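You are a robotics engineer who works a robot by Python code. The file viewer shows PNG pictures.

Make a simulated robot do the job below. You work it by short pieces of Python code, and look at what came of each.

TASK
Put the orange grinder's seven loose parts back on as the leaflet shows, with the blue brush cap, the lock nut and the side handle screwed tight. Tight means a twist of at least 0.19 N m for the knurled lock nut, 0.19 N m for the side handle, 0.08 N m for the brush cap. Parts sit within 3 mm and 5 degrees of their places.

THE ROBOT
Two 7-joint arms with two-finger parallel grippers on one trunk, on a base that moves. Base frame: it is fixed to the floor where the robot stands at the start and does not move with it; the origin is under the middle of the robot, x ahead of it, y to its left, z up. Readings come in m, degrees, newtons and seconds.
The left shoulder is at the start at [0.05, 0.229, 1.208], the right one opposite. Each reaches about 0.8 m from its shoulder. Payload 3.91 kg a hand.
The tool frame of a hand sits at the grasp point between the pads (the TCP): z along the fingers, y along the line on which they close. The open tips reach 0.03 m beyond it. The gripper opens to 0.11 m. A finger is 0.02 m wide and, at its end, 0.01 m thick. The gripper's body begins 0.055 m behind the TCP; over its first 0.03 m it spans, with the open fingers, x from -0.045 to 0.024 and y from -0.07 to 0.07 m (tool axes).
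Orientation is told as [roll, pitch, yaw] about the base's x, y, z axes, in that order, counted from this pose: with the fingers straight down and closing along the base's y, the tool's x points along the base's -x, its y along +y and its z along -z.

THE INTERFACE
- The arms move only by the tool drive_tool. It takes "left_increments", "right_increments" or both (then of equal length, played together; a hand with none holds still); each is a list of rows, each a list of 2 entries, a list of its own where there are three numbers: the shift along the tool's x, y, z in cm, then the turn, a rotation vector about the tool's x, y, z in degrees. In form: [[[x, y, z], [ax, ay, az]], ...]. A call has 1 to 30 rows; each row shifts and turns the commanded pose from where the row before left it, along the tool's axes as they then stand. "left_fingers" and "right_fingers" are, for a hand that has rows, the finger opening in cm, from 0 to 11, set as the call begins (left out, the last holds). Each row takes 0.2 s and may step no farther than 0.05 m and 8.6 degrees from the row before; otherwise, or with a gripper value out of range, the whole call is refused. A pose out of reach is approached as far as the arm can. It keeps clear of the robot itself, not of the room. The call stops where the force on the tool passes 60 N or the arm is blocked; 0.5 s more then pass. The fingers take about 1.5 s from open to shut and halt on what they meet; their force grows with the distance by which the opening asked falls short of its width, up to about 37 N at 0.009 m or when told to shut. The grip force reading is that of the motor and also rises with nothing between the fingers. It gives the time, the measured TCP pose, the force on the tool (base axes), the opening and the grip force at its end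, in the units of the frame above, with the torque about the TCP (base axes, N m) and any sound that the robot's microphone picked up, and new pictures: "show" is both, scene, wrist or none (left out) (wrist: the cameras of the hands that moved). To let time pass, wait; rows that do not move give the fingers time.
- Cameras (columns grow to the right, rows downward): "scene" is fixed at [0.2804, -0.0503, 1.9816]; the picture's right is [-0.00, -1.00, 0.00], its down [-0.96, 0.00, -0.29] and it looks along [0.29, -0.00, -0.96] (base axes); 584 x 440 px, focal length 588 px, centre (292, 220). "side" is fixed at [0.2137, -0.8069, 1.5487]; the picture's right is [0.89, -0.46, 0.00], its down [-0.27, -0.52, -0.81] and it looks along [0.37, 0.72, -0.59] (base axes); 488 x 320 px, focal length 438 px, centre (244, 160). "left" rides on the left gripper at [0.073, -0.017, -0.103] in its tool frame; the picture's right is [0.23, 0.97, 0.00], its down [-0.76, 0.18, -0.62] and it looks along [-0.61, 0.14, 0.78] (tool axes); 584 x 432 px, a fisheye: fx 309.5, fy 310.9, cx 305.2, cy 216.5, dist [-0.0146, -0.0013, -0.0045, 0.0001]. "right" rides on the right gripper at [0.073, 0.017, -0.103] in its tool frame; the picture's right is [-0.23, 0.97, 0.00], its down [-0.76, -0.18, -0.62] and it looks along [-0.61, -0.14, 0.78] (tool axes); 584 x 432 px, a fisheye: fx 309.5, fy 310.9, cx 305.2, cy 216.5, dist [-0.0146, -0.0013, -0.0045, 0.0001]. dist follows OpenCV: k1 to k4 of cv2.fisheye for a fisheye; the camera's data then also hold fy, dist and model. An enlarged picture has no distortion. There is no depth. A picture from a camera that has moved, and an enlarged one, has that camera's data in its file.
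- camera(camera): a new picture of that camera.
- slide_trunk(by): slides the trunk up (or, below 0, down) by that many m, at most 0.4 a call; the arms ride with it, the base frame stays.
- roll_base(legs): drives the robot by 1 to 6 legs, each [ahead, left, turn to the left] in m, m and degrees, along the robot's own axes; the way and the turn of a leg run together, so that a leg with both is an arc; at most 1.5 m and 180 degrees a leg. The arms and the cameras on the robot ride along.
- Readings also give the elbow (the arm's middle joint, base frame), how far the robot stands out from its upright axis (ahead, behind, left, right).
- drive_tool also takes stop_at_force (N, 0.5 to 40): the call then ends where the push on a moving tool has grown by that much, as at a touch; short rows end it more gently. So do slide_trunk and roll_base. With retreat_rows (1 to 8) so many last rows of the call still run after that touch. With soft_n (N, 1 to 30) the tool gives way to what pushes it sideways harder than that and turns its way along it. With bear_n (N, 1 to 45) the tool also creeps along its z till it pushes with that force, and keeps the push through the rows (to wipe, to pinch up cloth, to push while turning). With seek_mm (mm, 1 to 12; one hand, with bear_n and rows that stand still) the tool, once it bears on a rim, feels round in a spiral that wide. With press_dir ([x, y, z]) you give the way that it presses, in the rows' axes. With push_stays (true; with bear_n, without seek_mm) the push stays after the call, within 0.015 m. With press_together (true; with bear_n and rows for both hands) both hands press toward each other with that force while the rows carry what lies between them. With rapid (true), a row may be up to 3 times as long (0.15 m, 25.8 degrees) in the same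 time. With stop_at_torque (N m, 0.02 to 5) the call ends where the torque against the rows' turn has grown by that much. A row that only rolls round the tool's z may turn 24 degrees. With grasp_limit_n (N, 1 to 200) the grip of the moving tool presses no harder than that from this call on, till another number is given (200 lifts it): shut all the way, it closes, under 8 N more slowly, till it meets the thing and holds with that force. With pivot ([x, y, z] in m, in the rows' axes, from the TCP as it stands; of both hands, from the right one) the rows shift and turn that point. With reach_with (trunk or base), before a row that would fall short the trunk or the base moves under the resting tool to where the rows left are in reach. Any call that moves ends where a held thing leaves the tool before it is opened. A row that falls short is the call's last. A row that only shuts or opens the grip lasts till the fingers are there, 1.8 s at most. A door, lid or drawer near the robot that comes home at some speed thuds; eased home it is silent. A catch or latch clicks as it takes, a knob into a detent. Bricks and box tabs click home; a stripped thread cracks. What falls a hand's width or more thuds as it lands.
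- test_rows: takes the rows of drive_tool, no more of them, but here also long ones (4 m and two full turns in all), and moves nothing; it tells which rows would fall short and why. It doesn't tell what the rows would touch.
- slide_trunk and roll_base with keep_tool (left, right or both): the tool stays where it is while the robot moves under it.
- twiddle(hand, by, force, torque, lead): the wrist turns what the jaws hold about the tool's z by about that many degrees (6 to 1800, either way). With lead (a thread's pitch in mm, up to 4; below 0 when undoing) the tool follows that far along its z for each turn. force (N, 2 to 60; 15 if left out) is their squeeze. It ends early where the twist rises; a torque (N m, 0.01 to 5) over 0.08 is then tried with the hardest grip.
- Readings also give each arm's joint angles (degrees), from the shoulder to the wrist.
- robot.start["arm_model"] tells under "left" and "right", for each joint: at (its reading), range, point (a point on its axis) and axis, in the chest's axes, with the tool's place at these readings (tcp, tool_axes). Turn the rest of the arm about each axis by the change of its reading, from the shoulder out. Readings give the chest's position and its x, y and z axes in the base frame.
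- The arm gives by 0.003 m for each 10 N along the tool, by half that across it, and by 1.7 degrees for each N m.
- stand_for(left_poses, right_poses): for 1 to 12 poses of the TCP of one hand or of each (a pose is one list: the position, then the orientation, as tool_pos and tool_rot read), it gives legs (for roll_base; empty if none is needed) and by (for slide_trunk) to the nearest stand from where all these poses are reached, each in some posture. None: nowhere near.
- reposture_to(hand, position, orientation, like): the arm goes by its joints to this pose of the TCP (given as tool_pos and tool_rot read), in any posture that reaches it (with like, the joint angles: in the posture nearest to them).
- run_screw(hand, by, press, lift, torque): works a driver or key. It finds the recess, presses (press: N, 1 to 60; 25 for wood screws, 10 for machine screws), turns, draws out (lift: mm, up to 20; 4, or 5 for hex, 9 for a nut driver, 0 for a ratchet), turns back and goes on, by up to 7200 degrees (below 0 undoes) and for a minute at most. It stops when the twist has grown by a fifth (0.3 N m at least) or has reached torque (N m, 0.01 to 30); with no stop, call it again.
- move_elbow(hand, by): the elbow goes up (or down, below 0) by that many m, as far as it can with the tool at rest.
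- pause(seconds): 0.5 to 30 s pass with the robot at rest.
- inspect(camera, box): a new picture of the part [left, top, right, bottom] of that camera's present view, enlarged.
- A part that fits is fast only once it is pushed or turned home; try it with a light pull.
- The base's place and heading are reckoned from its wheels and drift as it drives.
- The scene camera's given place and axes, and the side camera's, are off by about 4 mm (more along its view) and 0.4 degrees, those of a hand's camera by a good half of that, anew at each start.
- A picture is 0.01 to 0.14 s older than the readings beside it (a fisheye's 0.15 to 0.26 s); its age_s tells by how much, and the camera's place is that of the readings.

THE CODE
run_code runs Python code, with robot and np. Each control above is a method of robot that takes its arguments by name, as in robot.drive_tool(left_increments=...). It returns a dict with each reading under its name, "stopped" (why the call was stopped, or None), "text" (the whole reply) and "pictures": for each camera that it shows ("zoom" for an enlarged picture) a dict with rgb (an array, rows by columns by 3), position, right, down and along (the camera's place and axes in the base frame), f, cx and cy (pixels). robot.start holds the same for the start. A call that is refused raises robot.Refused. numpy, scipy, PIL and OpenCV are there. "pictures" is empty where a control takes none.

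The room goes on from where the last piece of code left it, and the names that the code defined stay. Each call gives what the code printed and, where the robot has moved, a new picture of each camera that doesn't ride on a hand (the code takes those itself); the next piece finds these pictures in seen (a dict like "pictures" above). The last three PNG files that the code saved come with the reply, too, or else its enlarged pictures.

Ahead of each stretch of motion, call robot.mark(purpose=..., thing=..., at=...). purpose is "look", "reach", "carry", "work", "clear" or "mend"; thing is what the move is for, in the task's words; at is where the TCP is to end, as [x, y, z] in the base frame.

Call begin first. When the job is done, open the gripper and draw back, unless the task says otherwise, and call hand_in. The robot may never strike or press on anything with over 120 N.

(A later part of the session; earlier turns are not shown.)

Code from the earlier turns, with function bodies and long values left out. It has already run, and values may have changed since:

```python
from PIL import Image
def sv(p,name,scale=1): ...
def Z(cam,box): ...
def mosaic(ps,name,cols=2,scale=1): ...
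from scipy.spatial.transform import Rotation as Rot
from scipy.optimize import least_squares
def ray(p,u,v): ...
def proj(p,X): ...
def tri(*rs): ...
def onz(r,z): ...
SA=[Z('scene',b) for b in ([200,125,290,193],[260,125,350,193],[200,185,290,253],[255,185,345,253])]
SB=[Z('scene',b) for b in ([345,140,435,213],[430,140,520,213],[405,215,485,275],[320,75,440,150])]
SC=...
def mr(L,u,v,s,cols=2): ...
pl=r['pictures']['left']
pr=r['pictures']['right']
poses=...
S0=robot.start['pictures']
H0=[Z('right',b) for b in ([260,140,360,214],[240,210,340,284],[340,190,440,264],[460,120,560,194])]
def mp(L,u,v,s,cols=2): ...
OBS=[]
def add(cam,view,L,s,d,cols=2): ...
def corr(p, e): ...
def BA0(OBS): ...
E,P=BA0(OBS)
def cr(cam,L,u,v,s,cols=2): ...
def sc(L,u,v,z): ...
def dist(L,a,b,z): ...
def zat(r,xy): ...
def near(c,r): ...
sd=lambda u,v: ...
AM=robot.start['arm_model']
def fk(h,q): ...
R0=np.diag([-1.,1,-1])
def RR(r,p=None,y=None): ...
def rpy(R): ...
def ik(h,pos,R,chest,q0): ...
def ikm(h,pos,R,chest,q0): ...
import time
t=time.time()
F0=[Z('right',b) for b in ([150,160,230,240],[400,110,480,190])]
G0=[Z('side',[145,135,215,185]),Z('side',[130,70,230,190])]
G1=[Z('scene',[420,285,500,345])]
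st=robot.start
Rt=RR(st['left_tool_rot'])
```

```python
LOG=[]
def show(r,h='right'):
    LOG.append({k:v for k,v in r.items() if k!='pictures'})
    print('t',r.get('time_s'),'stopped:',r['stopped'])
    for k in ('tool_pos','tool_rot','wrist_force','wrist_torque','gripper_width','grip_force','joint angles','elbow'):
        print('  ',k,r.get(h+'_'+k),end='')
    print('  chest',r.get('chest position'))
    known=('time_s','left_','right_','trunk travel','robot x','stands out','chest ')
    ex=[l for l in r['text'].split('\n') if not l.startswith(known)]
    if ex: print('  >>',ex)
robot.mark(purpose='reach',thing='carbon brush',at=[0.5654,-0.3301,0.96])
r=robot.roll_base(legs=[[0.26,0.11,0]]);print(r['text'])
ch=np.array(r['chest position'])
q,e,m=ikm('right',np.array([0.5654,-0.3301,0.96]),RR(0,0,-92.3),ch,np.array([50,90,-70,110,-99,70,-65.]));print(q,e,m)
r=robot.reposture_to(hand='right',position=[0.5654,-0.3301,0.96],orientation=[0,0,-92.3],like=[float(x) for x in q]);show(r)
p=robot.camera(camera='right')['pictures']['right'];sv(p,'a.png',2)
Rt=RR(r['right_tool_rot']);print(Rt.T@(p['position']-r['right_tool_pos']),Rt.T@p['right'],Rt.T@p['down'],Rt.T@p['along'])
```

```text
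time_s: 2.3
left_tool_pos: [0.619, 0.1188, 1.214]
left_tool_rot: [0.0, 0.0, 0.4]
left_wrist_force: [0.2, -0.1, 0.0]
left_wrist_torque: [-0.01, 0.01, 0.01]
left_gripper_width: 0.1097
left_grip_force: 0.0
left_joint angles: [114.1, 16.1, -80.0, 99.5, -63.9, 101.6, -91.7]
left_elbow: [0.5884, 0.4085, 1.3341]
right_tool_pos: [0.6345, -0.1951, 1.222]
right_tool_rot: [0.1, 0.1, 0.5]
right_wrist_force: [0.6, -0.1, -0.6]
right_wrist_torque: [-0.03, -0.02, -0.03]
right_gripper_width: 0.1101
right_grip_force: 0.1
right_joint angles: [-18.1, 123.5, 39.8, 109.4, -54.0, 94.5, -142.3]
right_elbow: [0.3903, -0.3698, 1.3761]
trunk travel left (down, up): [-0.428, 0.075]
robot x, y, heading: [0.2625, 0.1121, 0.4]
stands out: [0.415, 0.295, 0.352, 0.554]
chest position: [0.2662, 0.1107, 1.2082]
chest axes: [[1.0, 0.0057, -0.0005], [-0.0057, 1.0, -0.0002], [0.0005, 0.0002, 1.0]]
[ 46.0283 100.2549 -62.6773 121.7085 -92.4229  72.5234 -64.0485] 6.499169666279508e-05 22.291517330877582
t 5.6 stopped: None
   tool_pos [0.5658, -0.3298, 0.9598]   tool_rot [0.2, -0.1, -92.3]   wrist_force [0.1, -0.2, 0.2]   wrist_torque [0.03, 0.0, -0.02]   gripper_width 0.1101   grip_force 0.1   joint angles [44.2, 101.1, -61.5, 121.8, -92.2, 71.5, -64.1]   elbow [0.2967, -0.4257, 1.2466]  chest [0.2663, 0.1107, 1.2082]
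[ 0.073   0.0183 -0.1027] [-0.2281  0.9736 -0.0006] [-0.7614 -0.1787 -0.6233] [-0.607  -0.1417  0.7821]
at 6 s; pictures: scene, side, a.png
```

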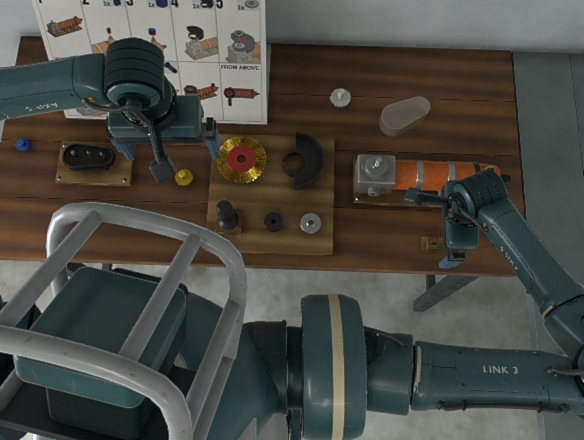

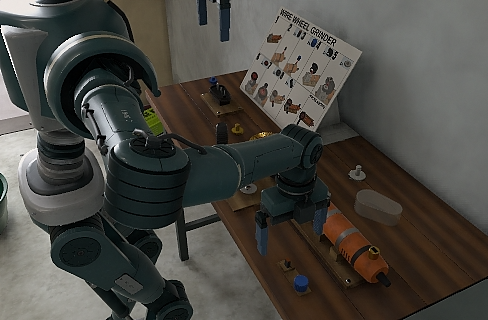

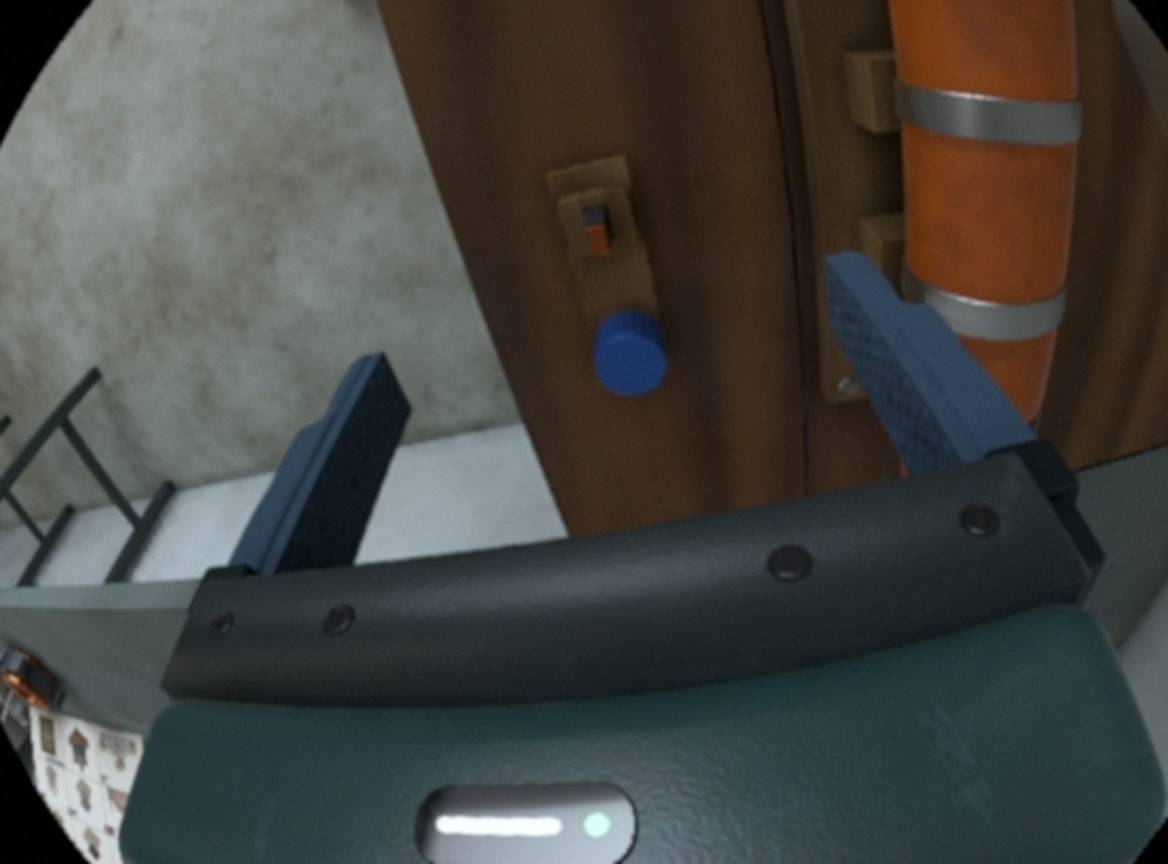

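```python
CT={'position':np.array([0.073,0.017,-0.103]),'right':np.array([-0.2272,0.9738,0.]),'down':np.array([-0.7616,-0.1777,-0.6232]),'along':np.array([-0.6069,-0.1416,0.7821])}
U,_,Vt=np.linalg.svd(np.stack([CT['right'],CT['down'],CT['along']],1));RC=U@Vt;CT['right'],CT['down'],CT['along']=RC.T
def tcam(p,e=None):
    q={k:v for k,v in p.items()};q.update(CT)
    return corr(q,e) if e is not None else q
def ony(r,y):
    o,d=r;return o+d*(y-o[1])/d[1]
for e in (None,E['right']):
    for (u,v,y) in [(455,200,-.055),(601,465,-.055),(945,275,.055),(946,570,.055)]:
        p_,a,b=mp(F0,u,v,1.4);print(ony(ray(tcam(p_,e),a,b),y))
VIEW={}
CMD=[np.array([0.5654,-0.3301,0.96]),RR(0,0,-92.3)]
def keep(name,L):
    VIEW[name]=dict(L=L,cmd=(CMD[0].copy(),CMD[1].copy()),read=(np.array(LOG[-1]['right_tool_pos']),RR(LOG[-1]['right_tool_rot'])))
    p=L[0];Rw=np.stack([p['right'],p['down'],p['along']],1)@RC.T
    VIEW[name]['cam']=(p['position']-Rw@CT['position'],Rw)
    print(name,'cmd',CMD[0],rpy(CMD[1]),'by cam',VIEW[name]['cam'][0],rpy(Rw))
    return L
H1=keep('r1',[Z('right',b) for b in ([260,68,335,143],[278,135,353,210],[390,155,465,230],[400,15,475,90])])
mosaic(H1,'a.png',scale=1.4)
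G2=[Z('side',[245,215,335,300])];mosaic(G2,'b.png',cols=1,scale=2.5)
```

```text
[ 0.0125 -0.055   0.024 ]
[-0.0063 -0.055   0.0241]
[0.0097 0.055  0.0311]
[-0.0104  0.055   0.0309]
[ 0.0097 -0.055   0.0256]
[-0.0094 -0.055   0.0257]
[0.0102 0.055  0.0249]
[-0.0093  0.055   0.025 ]
r1 cmd [ 0.5654 -0.3301  0.96  ] [  0.    0.  -92.3] by cam [ 0.5671 -0.3299  0.9595] [  0.2306  -0.1131 -92.3506]
at 6 s; pictures: a.png, b.png
```

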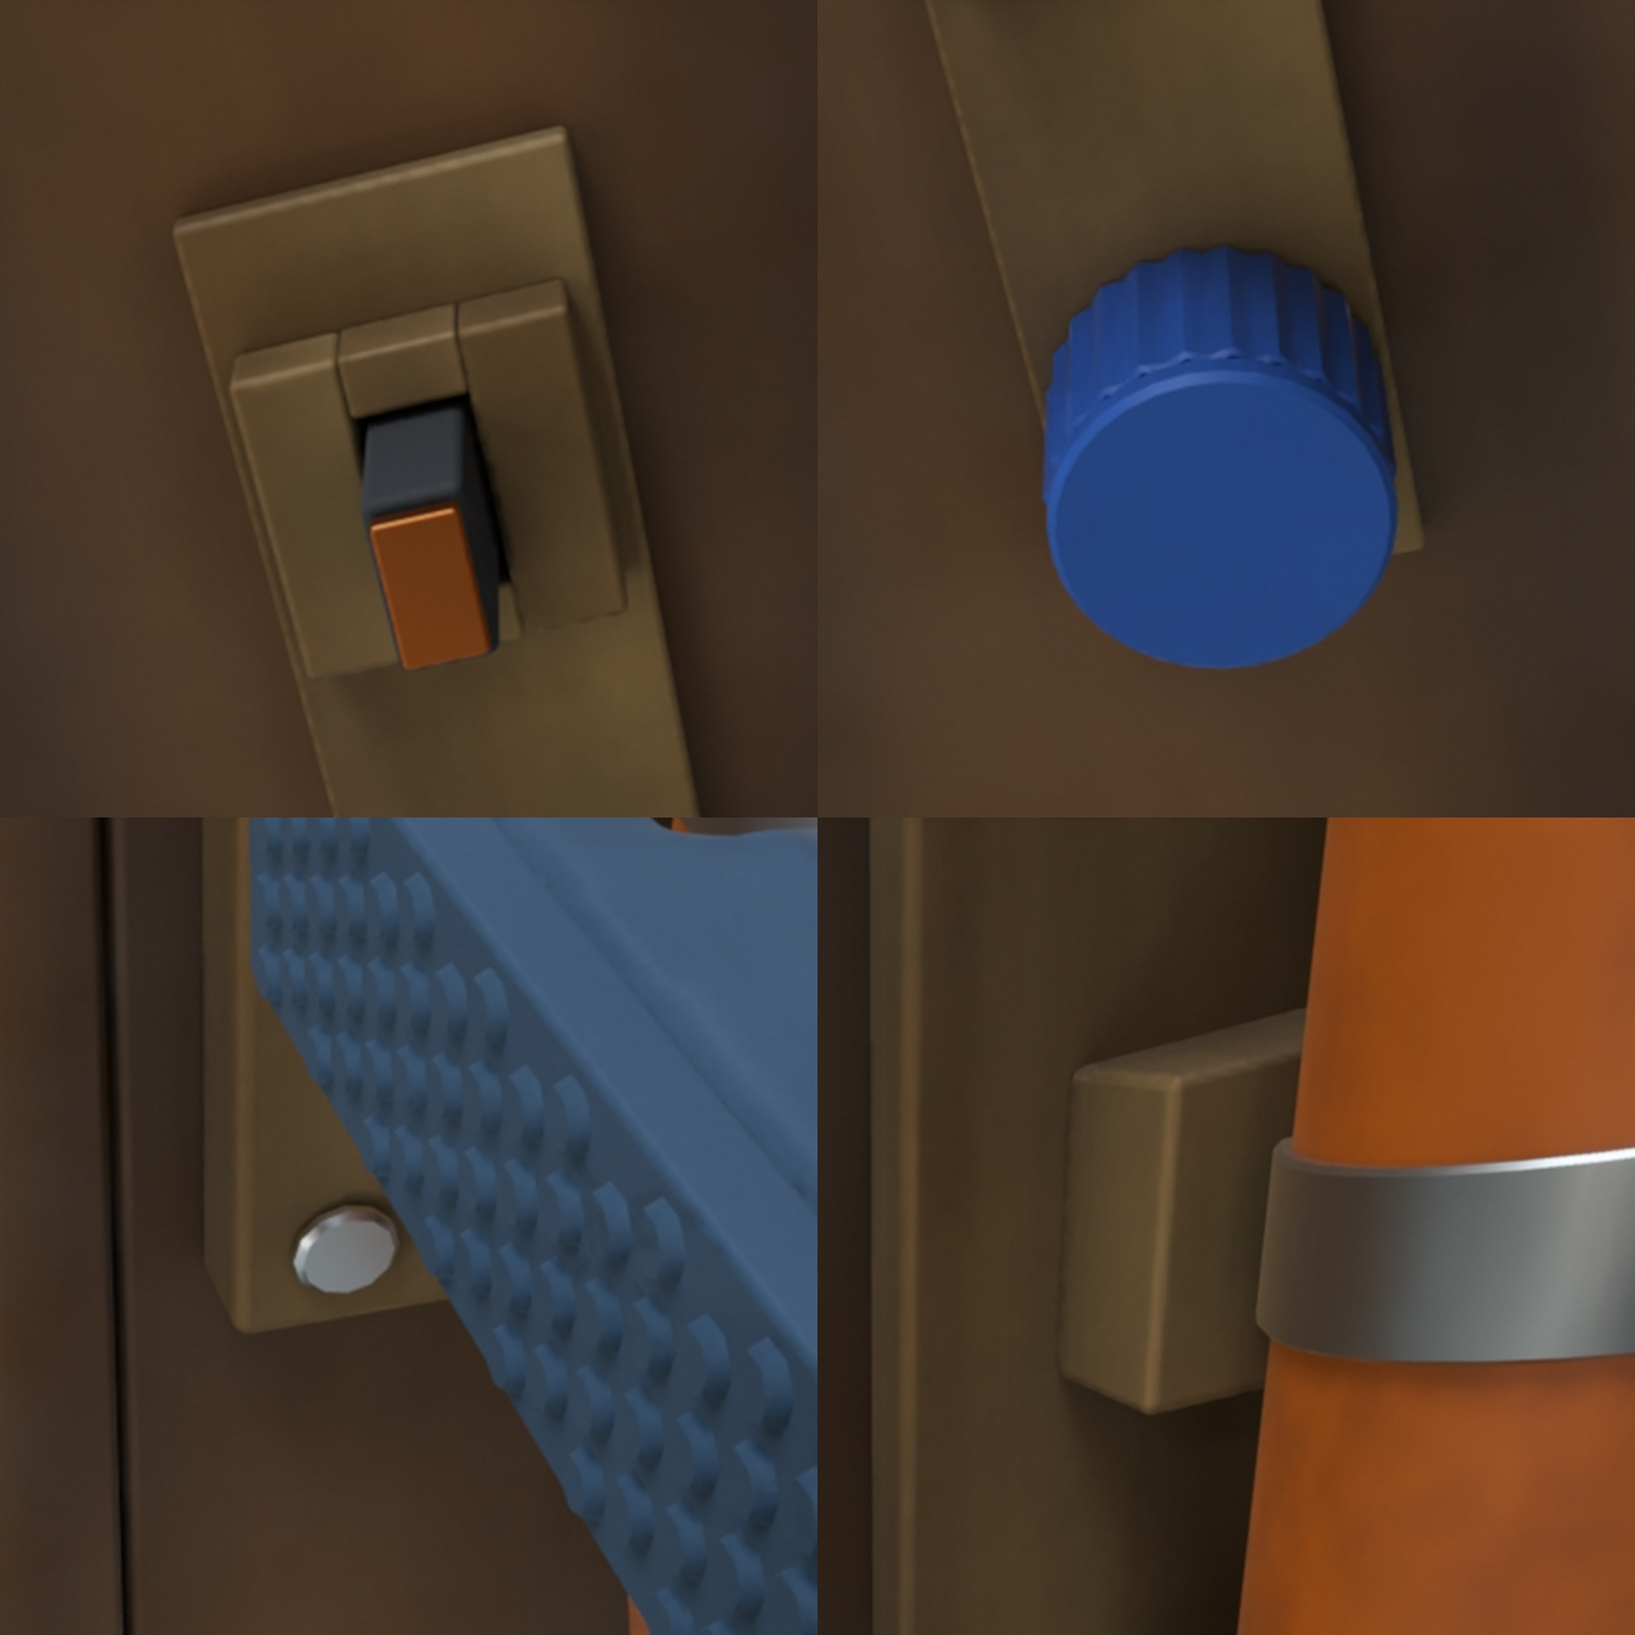

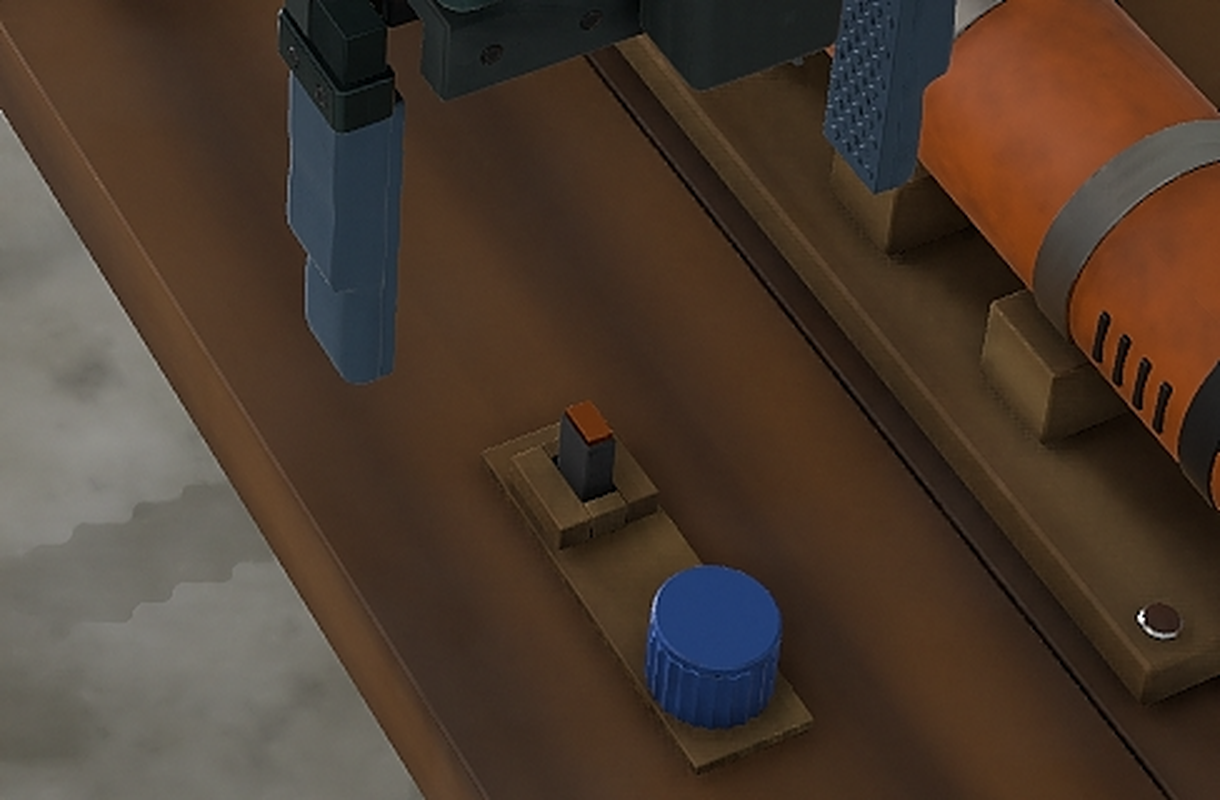

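```python
add('right','r1',H1,1.4,{'brush':(431,591),'cap':(1221.5,526),'bolt2':(348,1256),'trayFL':(567,134),'trayNL':(173,230),'trayFR':(1424,547),'sockNR':(308,680),'sockFR':(628,610),'sockNL':(229,386),'baseNR':(244,1333),'crad1NL':(1176,1086),'crad1NR':(1151,1414)})
add('scene','s',SB,1.4,{'trayNL':(173,980),'sockNR':(345,965),'sockNL':(223,962),'baseNR':(1265,564),'crad1NL':(578,452),'crad1NR':(682,456),'crad2NL':(938,464),'crad2NR':(1041,467),'baseNL':(103,527)})
add('side','d',SC,1.5,{'trayNL':(870,1085),'trayFR':(1209,1357),'sockNR':(951,1165),'sockFR':(1049,1126),'baseNR':(180,1413),'crad2NR':(104,1161),'crad2NL':(48,1098)})
add('right','r0',H0,1.4,{'trayNL':(563,289),'baseNR':(1130,152),'baseNL':(521,982)})
FOBS=[] # finger corners: (cam,view,p,u,v,sx,y)
for (u,v,sx,y) in [(455,200,1,-.055),(601,465,-1,-.055),(945,275,1,.055),(946,570,-1,.055)]:
    FOBS.append(('right','r0')+mp(F0,u,v,1.4)+(sx,y))
for (u,v,sx,y) in [(822,136,1,.055),(875,196,-1,.055)]:
    FOBS.append(('side','r1')+mp(G2,u,v,2.5,1)+(sx,y))
VIEW['r0']=dict(read=(np.array(st['right_tool_pos']),RR(st['right_tool_rot'])))
Rw=np.stack([pr['right'],pr['down'],pr['along']],1)@RC.T;VIEW['r0']['cam']=(pr['position']-Rw@CT['position'],Rw)
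def wcam(p,pose,e):
    q=tcam(p,e);t,R=pose
    q['position']=t+R@q['position']
    for k in('right','down','along'): q[k]=R@q[k]
    return q
PIV=np.array([0.65,-0.2,0])
def w2o(X,D): return Rot.from_rotvec([0,0,D[2]]).apply(X-PIV)+PIV+[D[0],D[1],0]
def o2w(X,D): return Rot.from_rotvec([0,0,-D[2]]).apply(X-PIV-[D[0],D[1],0])+PIV
def BA(verbose=True):
    global E,P,D,VP,FG
    names=sorted({o[0] for o in OBS if sum(x[0]==o[0] for x in OBS)>1})
    cams=['scene','side','left','right']
    ob=[o for o in OBS if o[0] in names]
    vs=sorted({o[2] for o in ob if o[1]=='right'})
    X0=np.array([P[n] if n in P else tri(*[ray(*o[3:]) for o in OBS if o[0]==n])[0] for n in names])
    sig={'scene':[.004,.004,.007]+[.007]*3,'side':[.004,.004,.007]+[.007]*3,'left':[.002]*3+[.004]*3,'right':[.002]*3+[.004]*3}
    nv=len(vs)
    def un(x):
        V=x[29:29+6*nv].reshape(-1,6)
        return dict(zip(cams,x[:24].reshape(4,6))),x[24:27],x[27:29],{v:(VIEW[v]['read'][0]+V[i,:3],Rot.from_rotvec(V[i,3:]).as_matrix()@VIEW[v]['read'][1]) for i,v in enumerate(vs)},x[29+6*nv:].reshape(-1,3)
    groups={}
    for o in ob: groups.setdefault((o[1],o[2]),[]).append(o)
    GI={g:(np.array([names.index(o[0]) for o in L]),np.array([[(o[4]-o[3]['cx'])/o[3]['f'],(o[5]-o[3]['cy'])/o[3]['f']] for o in L]),np.array([o[3]['f'] for o in L])) for g,L in groups.items()}
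    order=[o for g in groups for o in groups[g]]
    def f(x):
        E,D,FG,VP,X=un(x);res=[]
        for (c,vw),(ix,uv,ff) in GI.items():
            p=groups[(c,vw)][0][3]
            q=wcam(p,VP[vw],E[c]) if c=='right' else corr(p,E[c])
            q=dict(q,f=1,cx=0,cy=0)
            dd=np.linalg.norm(X[ix]-q['position'],axis=1)
            s=np.hypot(0.7,0.00012*ff/dd)
            res.append(((proj(q,X[ix])-uv)*(ff/s)[:,None]).ravel())
        for c,vw,p,u,v,sx,y in FOBS:
            Xt=np.array([sx*FG[0],y,FG[1]])
            if c=='right': res.append((proj(tcam(p,E[c]),Xt)[0]-[u,v])/2.5)
            else: res.append((proj(corr(p,E[c]),VP[vw][0]+VP[vw][1]@Xt)[0]-[u,v])/1.5)
        for c in cams: res.append(E[c]/sig[c])
        res.append(D/[.005,.005,.01])
        for v in vs:
            d=np.zeros(3) if v=='r0' else D
            t=w2o(VP[v][0],d);R=Rot.from_rotvec([0,0,d[2]]).as_matrix()@VP[v][1]
            for k in('read','cam'):
                res.append((t-VIEW[v][k][0])/.0007);res.append(Rot.from_matrix(R@VIEW[v][k][1].T).as_rotvec()/.0025)
        return np.concatenate(res)
    x0=np.r_[np.concatenate([E[c] for c in cams]),0,0,0,.01,.025,np.zeros(6*nv),X0.ravel()]
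    s=least_squares(f,x0,x_scale=1e-3,loss='soft_l1',f_scale=2,max_nfev=25)
    E,D,FG,VP,X=un(s.x);P=dict(zip(names,X))
    r=f(s.x)[:2*len(ob)+2*len(FOBS)].reshape(-1,2)
    for o,e in zip(order+FOBS,r):
        if np.hypot(*e)>2.5: print('res',[a for a in o[:3] if isinstance(a,str)],e)
    print('rms',r.std(),'D',D*[1000,1000,57.3],'FG',FG)
    print('right cam',E['right'][:3]*1000,np.degrees(E['right'][3:]))
    for v in vs[-4:]: print(v,VP[v][0],rpy(VP[v][1]),'minus cmd',(VP[v][0]-VIEW[v]['cmd'][0])*1000 if 'cmd' in VIEW[v] else '')
BA()
for k in P: print(k,P[k])
def yawof(a,b):
    d=P[a]-P[b];return np.degrees(np.arctan2(-d[0],d[1]))
print(yawof('bolt1','bolt2'),yawof('spindle','holder'),yawof('baseNL','baseNR'),yawof('trayNL','trayNR'),yawof('trayFL','trayFR'))
def hr(view,L,u,v,s=1.4,cols=2):
    p,a,b=mp(L,u,v,s,cols);return ray(wcam(p,VP[view],E['right']),a,b)
print([onz(hr('r1',H1,*uv),P['brush'][2]) for uv in [(371,527),(458,508),(492,652),(404,671)]])
```

```text
res ['sockNL', 'scene', 's'] [ 5.3584 -0.2689]
res ['crad1NR', 'scene', 's'] [ 3.2156 -4.5354]
res ['baseNR', 'side', 'd'] [ 3.1561 -0.876 ]
res ['handle_top', 'right', 'r0'] [-3.9935  1.8112]
res ['boardNL', 'right', 'r0'] [-0.2628 -2.9451]
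res ['hblockNR', 'left', 'l0'] [-2.81   -0.8676]
res ['side', 'r1'] [ 0.1269 -4.6711]
res ['side', 'r1'] [-0.3305 -4.6657]
rms 1.098919757173839 D [ 1.989   1.4294 -0.5468] FG [0.0096 0.0255]
right cam [1.7805 2.8306 0.1249] [ 0.3494 -0.0443  0.0924]
r0 [ 0.3667 -0.3112  1.2214] [0.1036 0.0301 0.0659] minus cmd 
r1 [ 0.5657 -0.3321  0.9597] [  0.1462  -0.0919 -91.7616] minus cmd [ 0.3024 -1.9874 -0.2502]
baseNL [ 0.6486 -0.1775  0.8595]
baseNR [ 0.6385 -0.4275  0.8599]
boardFR [ 0.7913 -0.1425  0.8571]
boardNL [0.5511 0.1163 0.8564]
bolt1 [ 0.6557 -0.1867  0.8638]
bolt2 [ 0.6473 -0.4194  0.8626]
brush [ 0.5643 -0.3298  0.8752]
cap [ 0.5622 -0.3817  0.8708]
crad1NL [ 0.6627 -0.2884  0.8711]
crad1NR [ 0.677  -0.3234  0.8315]
crad2NL [ 0.6555 -0.3463  0.8824]
crad2NR [ 0.6547 -0.3702  0.8829]
flange [ 0.6036 -0.0899  0.872 ]
gap_far_in [ 0.7359 -0.0383  0.8718]
gap_near_in [ 0.7247 -0.0375  0.8714]
guard_farTop [ 0.7883 -0.0625  0.8928]
guard_nearBot [ 0.6708 -0.058   0.8693]
guard_nearTop [ 0.6713 -0.0574  0.8908]
handle_top [0.6086 0.0698 0.9614]
hblockNR [0.5839 0.0456 0.8682]
holder [ 0.6861 -0.4289  0.9391]
nut [ 0.6067 -0.0177  0.8706]
sidehole [ 0.6522 -0.2124  0.8974]
sockFR [ 0.5758 -0.3408  0.8584]
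sockNL [ 0.5529 -0.3179  0.859 ]
sockNR [ 0.552  -0.3399  0.8584]
spbase [ 0.6939 -0.2143  0.9462]
spindle [ 0.6938 -0.2139  0.9728]
trayFL [ 0.5792 -0.3101  0.8513]
trayFR [ 0.5755 -0.4001  0.8512]
trayNL [ 0.5513 -0.309   0.8515]
trayNR [ 0.5481 -0.3991  0.8508]
wheel [0.7336 0.047  0.8835]
-2.0707028821015903 -2.072836477055703 -2.330482374954824 -2.037680840645863 -2.3193830083182534
[array([ 0.5617, -0.3246,  0.8752]), array([ 0.5676, -0.3249,  0.8752]), array([ 0.5672, -0.3348,  0.8752]), array([ 0.5611, -0.3346,  0.8752])]
at 6 s; pictures: none, as the robot has not moved
```

```python
from PIL import ImageDraw
OBS=[o for o in OBS if not o[0].startswith('crad1') and o[0]!='sockNL']
def over(p,q,curves,s=2,col=(0,255,0)):
    im=Image.fromarray(p['rgb']).resize((int(p['rgb'].shape[1]*s),int(p['rgb'].shape[0]*s)),Image.LANCZOS);d=ImageDraw.Draw(im)
    for c in curves:
        for u,v in (proj(q,c)+.5)*s-.5: d.ellipse([u-1,v-1,u+1,v+1],fill=col)
    return np.array(im)
def circ(c,r,n=60,a0=0,a1=360):
    a=np.radians(np.linspace(a0,a1,n));return np.array(c)+r*np.stack([np.cos(a),np.sin(a),0*a],1)
def poly(*P_,n=12):
    return np.concatenate([np.linspace(P_[i],P_[i+1],n) for i in range(len(P_)-1)])
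def fing(w):
    return np.concatenate([poly([.0097,y,0],[.0097,y,.0253],[-.0097,y,.0253],[-.0097,y,0]) for y in(-w/2,w/2)])
G3=[Z('side',[285,205,350,250]),Z('side',[235,225,300,268])]
t,R=VP['r1']
mosaic([over(g,corr(g,E['side']),[t+fing(.11)@R.T],1.6) for g in G3],'a.png')
```

```text
at 6 s; pictures: a.png
```

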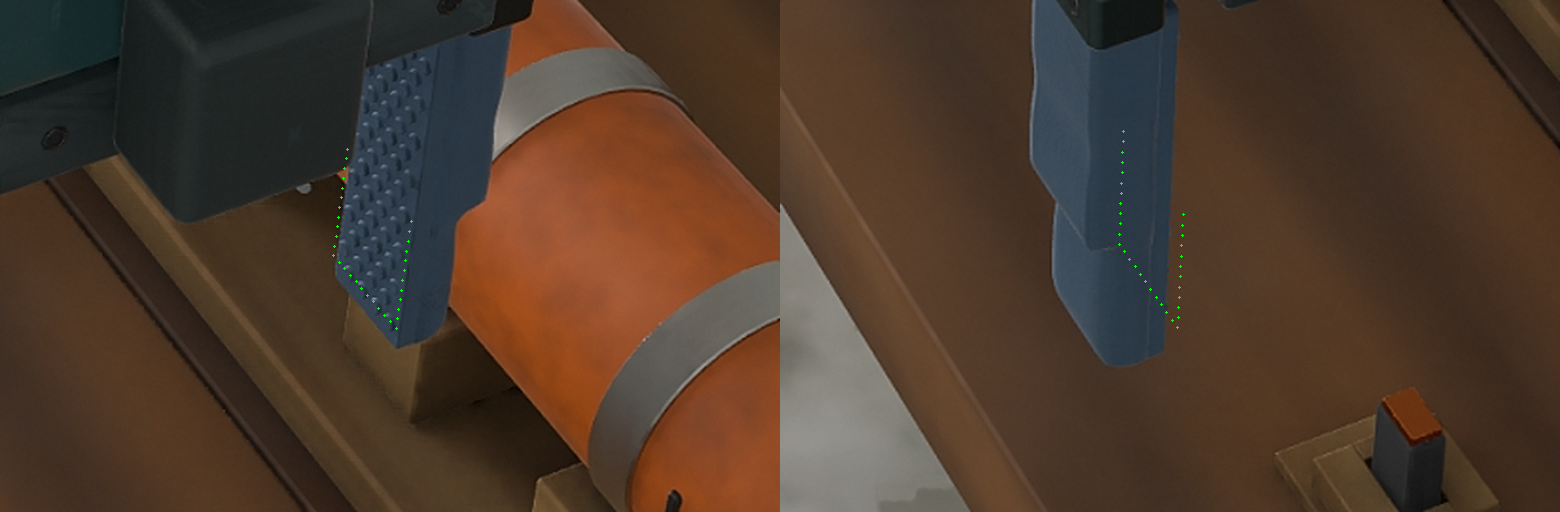

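```python
FOBS=[o for o in FOBS if o[0]!='side']
for (u,v,sx,y) in [(334,272,1,.055),(398,350,-1,.055),(1164,353,-1,-.055)]:
    FOBS.append(('side','r1')+mp(G3,u,v,1.6,2)+(sx,y))
def BA(verbose=True):
    global E,P,D,VP,FG
    names=sorted({o[0] for o in OBS if sum(x[0]==o[0] for x in OBS)>1})
    cams=['scene','side','left','right']
    ob=[o for o in OBS if o[0] in names]
    vs=sorted({o[2] for o in ob if o[1]=='right'},key=lambda v:int(v[1:]))
    X0=np.array([P[n] if n in P else tri(*[ray(*o[3:]) for o in OBS if o[0]==n])[0] for n in names])
    sig={'scene':[.004,.004,.007]+[.007]*3,'side':[.004,.004,.007]+[.007]*3,'left':[.002]*3+[.004]*3,'right':[.002]*3+[.004]*3}
    nv=len(vs)
    def un(x):
        V=x[30:30+6*nv].reshape(-1,6)
        return dict(zip(cams,x[:24].reshape(4,6))),x[24:27],x[27:30],{v:(VIEW[v]['read'][0]+V[i,:3],Rot.from_rotvec(V[i,3:]).as_matrix()@VIEW[v]['read'][1]) for i,v in enumerate(vs)},x[30+6*nv:].reshape(-1,3)
    groups={}
    for o in ob: groups.setdefault((o[1],o[2]),[]).append(o)
    GI={g:(np.array([names.index(o[0]) for o in L]),np.array([[(o[4]-o[3]['cx'])/o[3]['f'],(o[5]-o[3]['cy'])/o[3]['f']] for o in L]),np.array([o[3]['f'] for o in L])) for g,L in groups.items()}
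    order=[o for g in groups for o in groups[g]]
    def f(x):
        E,D,FG,VP,X=un(x);res=[]
        for (c,vw),(ix,uv,ff) in GI.items():
            p=groups[(c,vw)][0][3]
            q=wcam(p,VP[vw],E[c]) if c=='right' else corr(p,E[c])
            q=dict(q,f=1,cx=0,cy=0)
            dd=np.linalg.norm(X0[ix]-p['position'],axis=1)
            s=np.hypot(0.7,0.00012*ff/dd)
            res.append(((proj(q,X[ix])-uv)*(ff/s)[:,None]).ravel())
        for c,vw,p,u,v,sx,y in FOBS:
            Xt=np.array([sx*FG[0],y+np.sign(y)*FG[2],FG[1]])
            if c=='right': res.append((proj(tcam(p,E[c]),Xt)[0]-[u,v])/2.0)
            else: res.append((proj(corr(p,E[c]),VP[vw][0]+VP[vw][1]@Xt)[0]-[u,v])/1.0)
        for c in cams: res.append(E[c]/sig[c])
        res.append(D/[.005,.005,.01])
        for v in vs:
            d=np.zeros(3) if v=='r0' else D
            t=w2o(VP[v][0],d);R=Rot.from_rotvec([0,0,d[2]]).as_matrix()@VP[v][1]
            for k in('read','cam'):
                res.append((t-VIEW[v][k][0])/.0007);res.append(Rot.from_matrix(R@VIEW[v][k][1].T).as_rotvec()/.002)
        return np.concatenate(res)
    x0=np.r_[np.concatenate([E[c] for c in cams]),0,0,0,.01,.029,.002,np.zeros(6*nv),X0.ravel()]
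    s=least_squares(f,x0,x_scale=1e-3,max_nfev=15)
    E,D,FG,VP,X=un(s.x);P=dict(zip(names,X))
    r=f(s.x)[:2*len(ob)+2*len(FOBS)].reshape(-1,2)
    for o,e in zip(order+FOBS,r):
        if np.hypot(*e)>2.5: print('res',[a for a in o[:3] if isinstance(a,str)],e)
    print('rms',r.std(),'nfev',s.nfev,'D',D*[1000,1000,57.3],'FG',FG)
    print('right cam',E['right'][:3]*1000,np.degrees(E['right'][3:]))
    for v in vs[-4:]: print(v,VP[v][0],rpy(VP[v][1]),'minus cmd',(VP[v][0]-VIEW[v]['cmd'][0])*1000 if 'cmd' in VIEW[v] else '')
OBS=[o for o in OBS if (o[0],o[2]) not in [('handle_top','r0'),('boardNL','r0'),('hblockNR','l0'),('baseNR','d')]]
BA()
for k in P: print(k,P[k])
print(yawof('bolt1','bolt2'),yawof('spindle','holder'),yawof('baseNL','baseNR'),yawof('trayNL','trayNR'),yawof('trayFL','trayFR'))
print([onz(hr('r1',H1,*uv),P['brush'][2]) for uv in [(371,527),(458,508),(492,652),(404,671)]])
```

```text
rms 0.6735042603741079 nfev 5 D [ 1.7606  0.9115 -0.474 ] FG [0.0099 0.0295 0.0015]
right cam [ 0.957   0.3221 -0.6173] [0.0905 0.2595 0.2169]
r0 [ 0.3666 -0.3113  1.2215] [ 0.0688 -0.0002  0.0714] minus cmd 
r1 [ 0.5658 -0.3315  0.9597] [  0.2274  -0.1239 -91.8412] minus cmd [ 0.3689 -1.3558 -0.3276]
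baseNL [ 0.6497 -0.1749  0.8594]
baseNR [ 0.6395 -0.4257  0.8599]
boardFR [ 0.7932 -0.1397  0.8556]
boardNL [0.5522 0.1205 0.855 ]
bolt1 [ 0.6571 -0.1843  0.8631]
bolt2 [ 0.6484 -0.4179  0.862 ]
brush [ 0.5653 -0.3279  0.8744]
cap [ 0.5632 -0.38    0.87  ]
crad2NL [ 0.6569 -0.3445  0.8812]
crad2NR [ 0.6561 -0.3684  0.8816]
flange [ 0.6049 -0.0871  0.8713]
gap_far_in [ 0.7376 -0.0351  0.8707]
gap_near_in [ 0.7265 -0.0343  0.8704]
guard_farTop [ 0.7904 -0.0595  0.8916]
guard_nearBot [ 0.6723 -0.055   0.8685]
guard_nearTop [ 0.6729 -0.0545  0.8899]
handle_top [0.6108 0.0732 0.9605]
hblockNR [0.5847 0.0486 0.8684]
holder [ 0.6877 -0.4277  0.9381]
nut [ 0.6079 -0.0145  0.87  ]
sidehole [ 0.6537 -0.2101  0.8966]
sockFR [ 0.5769 -0.339   0.8575]
sockNR [ 0.553  -0.3381  0.8575]
spbase [ 0.6958 -0.2122  0.9452]
spindle [ 0.6959 -0.2119  0.9718]
trayFL [ 0.5802 -0.3082  0.8504]
trayFR [ 0.5765 -0.3986  0.8504]
trayNL [ 0.5523 -0.307   0.8506]
trayNR [ 0.549  -0.3975  0.8498]
wheel [0.7355 0.0506 0.8827]
-2.1212151089715072 -2.176729907945856 -2.3243469286196774 -2.085701334038928 -2.3129159685700778
[array([ 0.5626, -0.3226,  0.8744]), array([ 0.5685, -0.3229,  0.8744]), array([ 0.5681, -0.3329,  0.8744]), array([ 0.562 , -0.3326,  0.8744])]
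at 6 s; pictures: none, as the robot has not moved
```

```python
from scipy.spatial.transform import Slerp
from scipy.ndimage import gaussian_filter1d
def path(start,wps,v=0.035,w=7.5,blend=0.012,nmin=3):
    # wps: list of (pos,R); rounded corners, eased ends
    Ps=[start[0]]+[np.array(a[0],float) for a in wps];Rs=[start[1]]+[a[1] for a in wps]
    seg=[max(np.linalg.norm(Ps[i+1]-Ps[i])/v,np.degrees(Rot.from_matrix(Rs[i].T@Rs[i+1]).magnitude())/w,1e-3) for i in range(len(wps))]
    S=np.r_[0,np.cumsum(seg)];T=S[-1]
    g=np.linspace(0,T,600);PP=np.stack([np.interp(g,S,[p[k] for p in Ps]) for k in range(3)],1)
    if len(wps)>1:
        sg=min(blend/v/T*600,100);ex=np.concatenate([2*PP[0]-PP[:0:-1],PP,2*PP[-1]-PP[-2::-1]])
        PP=gaussian_filter1d(ex,sg,axis=0)[599:1199]
    n=max(nmin,int(np.ceil(T+2)))
    sp=np.minimum(1,np.minimum(np.arange(1,n+1),np.arange(n,0,-1))/3);u=np.clip(np.cumsum(sp)/sp.sum()*T,0,T)
    sl=Slerp(S,Rot.from_matrix(Rs))
    return [(np.array([np.interp(x,g,PP[:,k]) for k in range(3)]),sl(x).as_matrix()) for x in u]
def rows(start,ps):
    out=[];t,R=start
    for t2,R2 in ps:
        out.append([[float(x) for x in R.T@(t2-t)*100],[float(x) for x in Rot.from_matrix(R.T@R2).as_rotvec(degrees=True)]]);t,R=t2,R2
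    return out
ZR=[[0,0,0],[0,0,0]]
def resync(r):
    CMD[0]=np.array(r['right_tool_pos']);CMD[1]=RR(r['right_tool_rot'])
def go(wps,fingers=None,v=0.035,w=7.5,blend=0.012,still=0,test=False,nmin=3,**kw):
    ps=path(CMD,wps,v,w,blend,nmin);rw=rows(CMD,ps)+[ZR]*still
    if test:
        print(len(rw),robot.test_rows(right_increments=rw)['text']);return
    if fingers is not None: kw['right_fingers']=fingers
    if 'left' in kw:
        lf=kw.pop('left');kw['left_increments']=(lf+[ZR]*30)[:len(rw)]
    r=robot.drive_tool(right_increments=rw,**kw)
    CMD[0],CMD[1]=ps[-1][0].copy(),ps[-1][1].copy()
    show(r);print('   read-cmd mm',(np.array(r['right_tool_pos'])-CMD[0])*1000)
    if r['stopped']: resync(r)
    return r
def W(pos,yaw):
    R=RR(0,0,yaw) if np.isscalar(yaw) else yaw
    return w2o(np.array(pos,float),D),Rot.from_rotvec([0,0,D[2]]).as_matrix()@R
def grip(wd,**kw):
    r=robot.drive_tool(right_increments=[ZR],right_fingers=wd,**kw);show(r);return r
GY=-2.15
tg=W([P['brush'][0],P['brush'][1],0.896],-90+GY);print(tg[0],rpy(tg[1]))
robot.mark(purpose='reach',thing='carbon brush',at=list(tg[0]))
r=go([tg],fingers=2.2,v=0.016)
H2=keep('r2',[Z('right',b) for b in ([272,125,347,200],[285,200,360,275],[240,105,380,260])])
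G4=[Z('side',[255,235,335,290])]
mosaic(H2+G4,'a.png',scale=1.4)
```

```text
[ 0.566  -0.3263  0.896 ] [  0.      0.    -92.624]
t 7.4 stopped: None
   tool_pos [0.5656, -0.326, 0.8945]   tool_rot [0.1, -0.1, -92.4]   wrist_force [0.6, 0.3, 0.2]   wrist_torque [0.0, 0.0, 0.0]   gripper_width 0.022   grip_force 0.2   joint angles [38.6, 95.7, -66.7, 118.4, -100.1, 63.4, -61.1]   elbow [0.3207, -0.4268, 1.2228]  chest [0.2662, 0.1108, 1.2082]
  >> ["right joints allow a turn about the tool's z of: [230.0, -110.0]"]
   read-cmd mm [-0.4209  0.2818 -1.5   ]
r2 cmd [ 0.566  -0.3263  0.896 ] [  0.      0.    -92.624] by cam [ 0.5667 -0.3268  0.8948] [  0.1417  -0.1125 -92.3465]
at 7 s; pictures: scene, side, a.png
```

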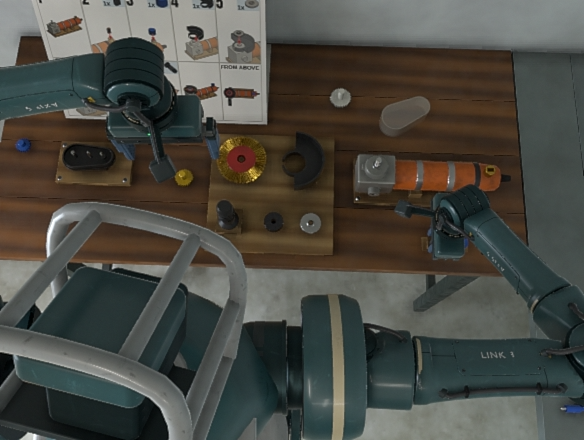

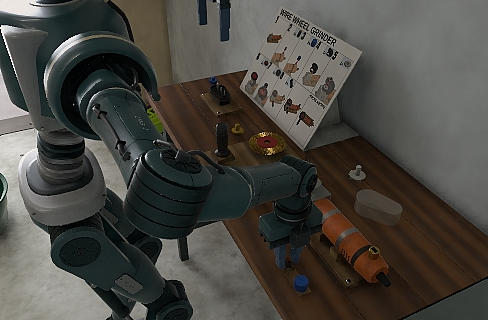

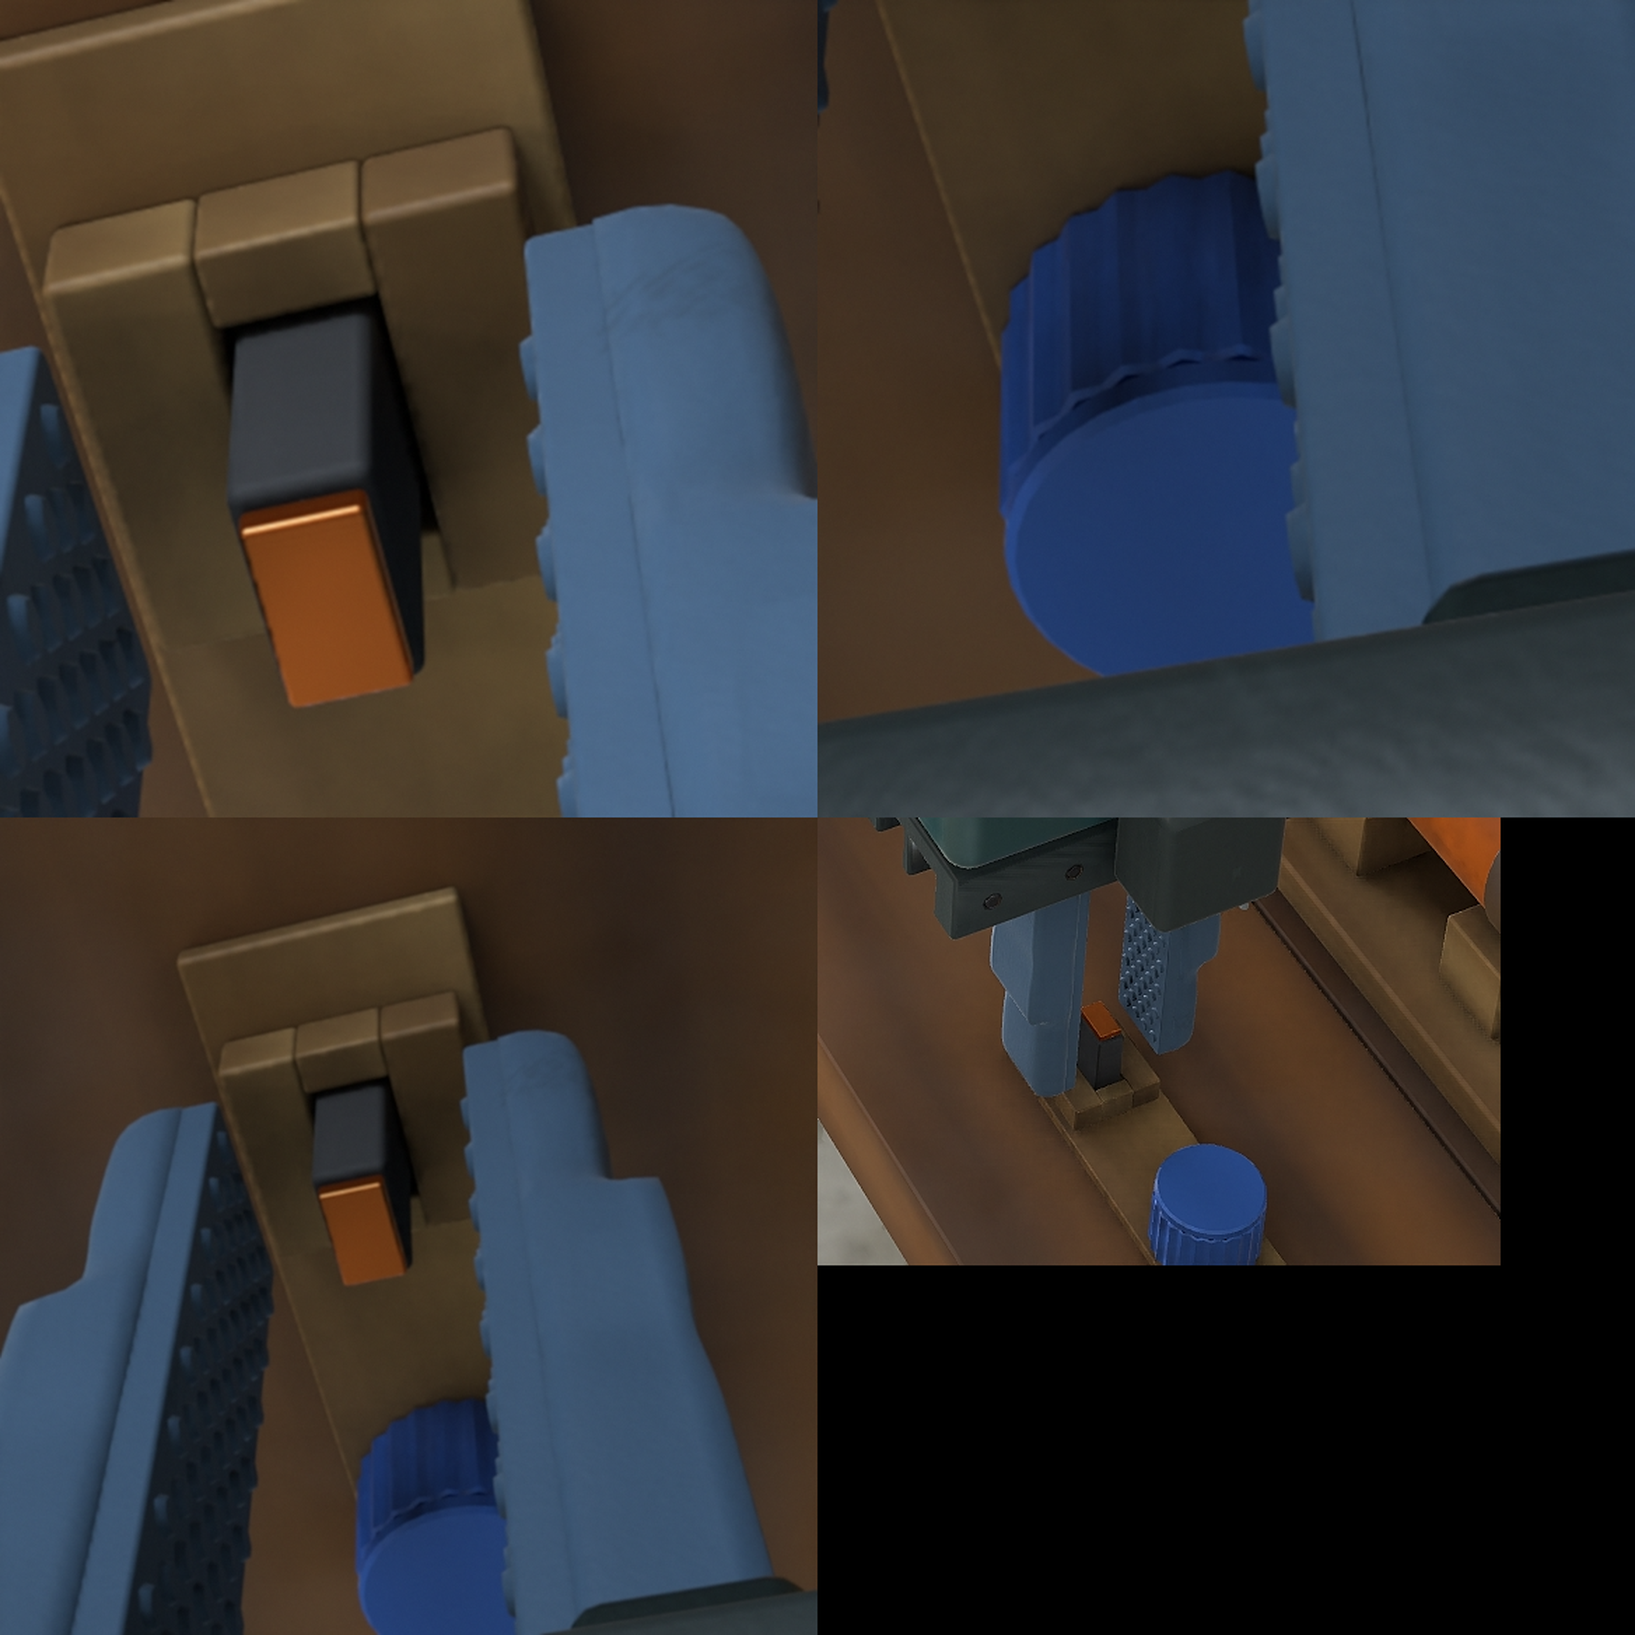

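```python
add('right','r2',H2,1.4,{'brush':(326.5,607),'trayFL':(459,897),'trayNL':(177,965),'sockNL':(42,295),'sockFL':(519,188),'sockNR':(160,648),'b1':(241,529),'b2':(361,503),'b3':(414,681),'b4':(291,709)})
add('right','r1',H1,1.4,{'sockNL':(229,386),'sockFL':(569,306),'b1':(371,527),'b2':(458,508),'b3':(492,652),'b4':(404,671)})
for (u,v,sx,y) in [(37,345,1,-.011),(524,239,1,.011)]:
    FOBS.append(('right','r2')+mp(H2,u,v,1.4)+(sx,y))
BA()
def intool(view,X): t,R=VP[view];return R.T@(np.array(X)-t)
print(intool('r2',P['brush']),[intool('r2',P[k]) for k in('b1','b2','b3','b4')],P['brush'],P['holder'])
```

```text
rms 0.6620065204769775 nfev 5 D [ 3.1131  0.0394 -0.4242] FG [0.0098 0.0277 0.0009]
right cam [ 1.1092  1.3441 -0.7058] [0.1411 0.2264 0.209 ]
r0 [ 0.3665 -0.3112  1.2212] [0.0796 0.0424 0.0761] minus cmd 
r1 [ 0.5641 -0.3313  0.9602] [  0.2298  -0.1635 -91.8545] minus cmd [-1.2549 -1.1671  0.2417]
r2 [ 0.5641 -0.3263  0.8944] [  0.1336  -0.0944 -91.9851] minus cmd [-1.9253 -0.0208 -1.5625]
[-0.0014 -0.0004  0.0174] [array([ 0.0038, -0.0032,  0.0171]), array([0.0035, 0.0025, 0.0176]), array([-0.0063,  0.0026,  0.0174]), array([-0.0059, -0.0033,  0.0164])] [ 0.5637 -0.3278  0.877 ] [ 0.6853 -0.4269  0.9403]
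at 7 s; pictures: none, as the robot has not moved
```

```python
def rel(d=(0,0,0),a=(0,0,0),base=None):
    t,R=base or CMD
    return t+R@np.array(d,float),R@Rot.from_rotvec(a,degrees=True).as_matrix()
def up(dz,base=None):
    t,R=base or CMD
    return t+np.array([0,0,dz]),R
r=go([rel([-0.001,-0.0004,-0.0012])],fingers=0,grasp_limit_n=20,nmin=1,still=5)
assert 0.003<r['right_gripper_width']<0.009
tg=W([P['holder'][0],P['holder'][1],P['holder'][2]+0.043+0.012],-90+GY)
robot.mark(purpose='carry',thing='carbon brush',at=list(up(-0.026,tg)[0]))
r=go([up(0.05),(CMD[0]+[0.04,-0.03,0.115],tg[1]),up(0.015,tg),tg],v=0.03)
p=robot.camera(camera='right')['pictures']['right']
H3=keep('r3',[Z('right',b) for b in ([272,125,347,200],[266,85,341,160])])
G5=[Z('side',[340,210,410,270])]
mosaic(H3+[p],'a.png',scale=1.4);mosaic(G5,'b.png',1,2.5)
```

```text
t 9.7 stopped: None
   tool_pos [0.5659, -0.3261, 0.8961]   tool_rot [0.1, -0.1, -92.4]   wrist_force [-0.3, 0.3, -0.5]   wrist_torque [0.01, 0.01, -0.01]   gripper_width 0.0061   grip_force 18.7   joint angles [38.7, 95.8, -66.6, 118.3, -99.9, 63.4, -61.4]   elbow [0.3155, -0.4261, 1.2213]  chest [0.2662, 0.1108, 1.2082]
  >> ["right joints allow a turn about the tool's z of: [230.0, -110.0]"]
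   read-cmd mm [ 0.3245  1.1624 -1.1   ]
t 12.4 stopped: None
   tool_pos [0.6879, -0.4263, 0.9957]   tool_rot [0.1, -0.1, -92.4]   wrist_force [-0.7, 1.1, 0.6]   wrist_torque [0.0, 0.0, -0.01]   gripper_width 0.0061   grip_force 19.2   joint angles [51.0, 78.5, -47.3, 83.4, -97.8, 93.2, -85.5]   elbow [0.3859, -0.4145, 1.1699]  chest [0.2662, 0.1107, 1.2082]
  >> ["right joints allow a turn about the tool's z of: [250.0, -80.0]"]
   read-cmd mm [1.1652 0.7904 0.3748]
r3 cmd [ 0.6867 -0.4271  0.9953] [  0.       0.     -92.5742] by cam [ 0.688  -0.428   0.9965] [  0.1271  -0.0734 -92.3878]
at 12 s; pictures: scene, side, a.png, b.png
```

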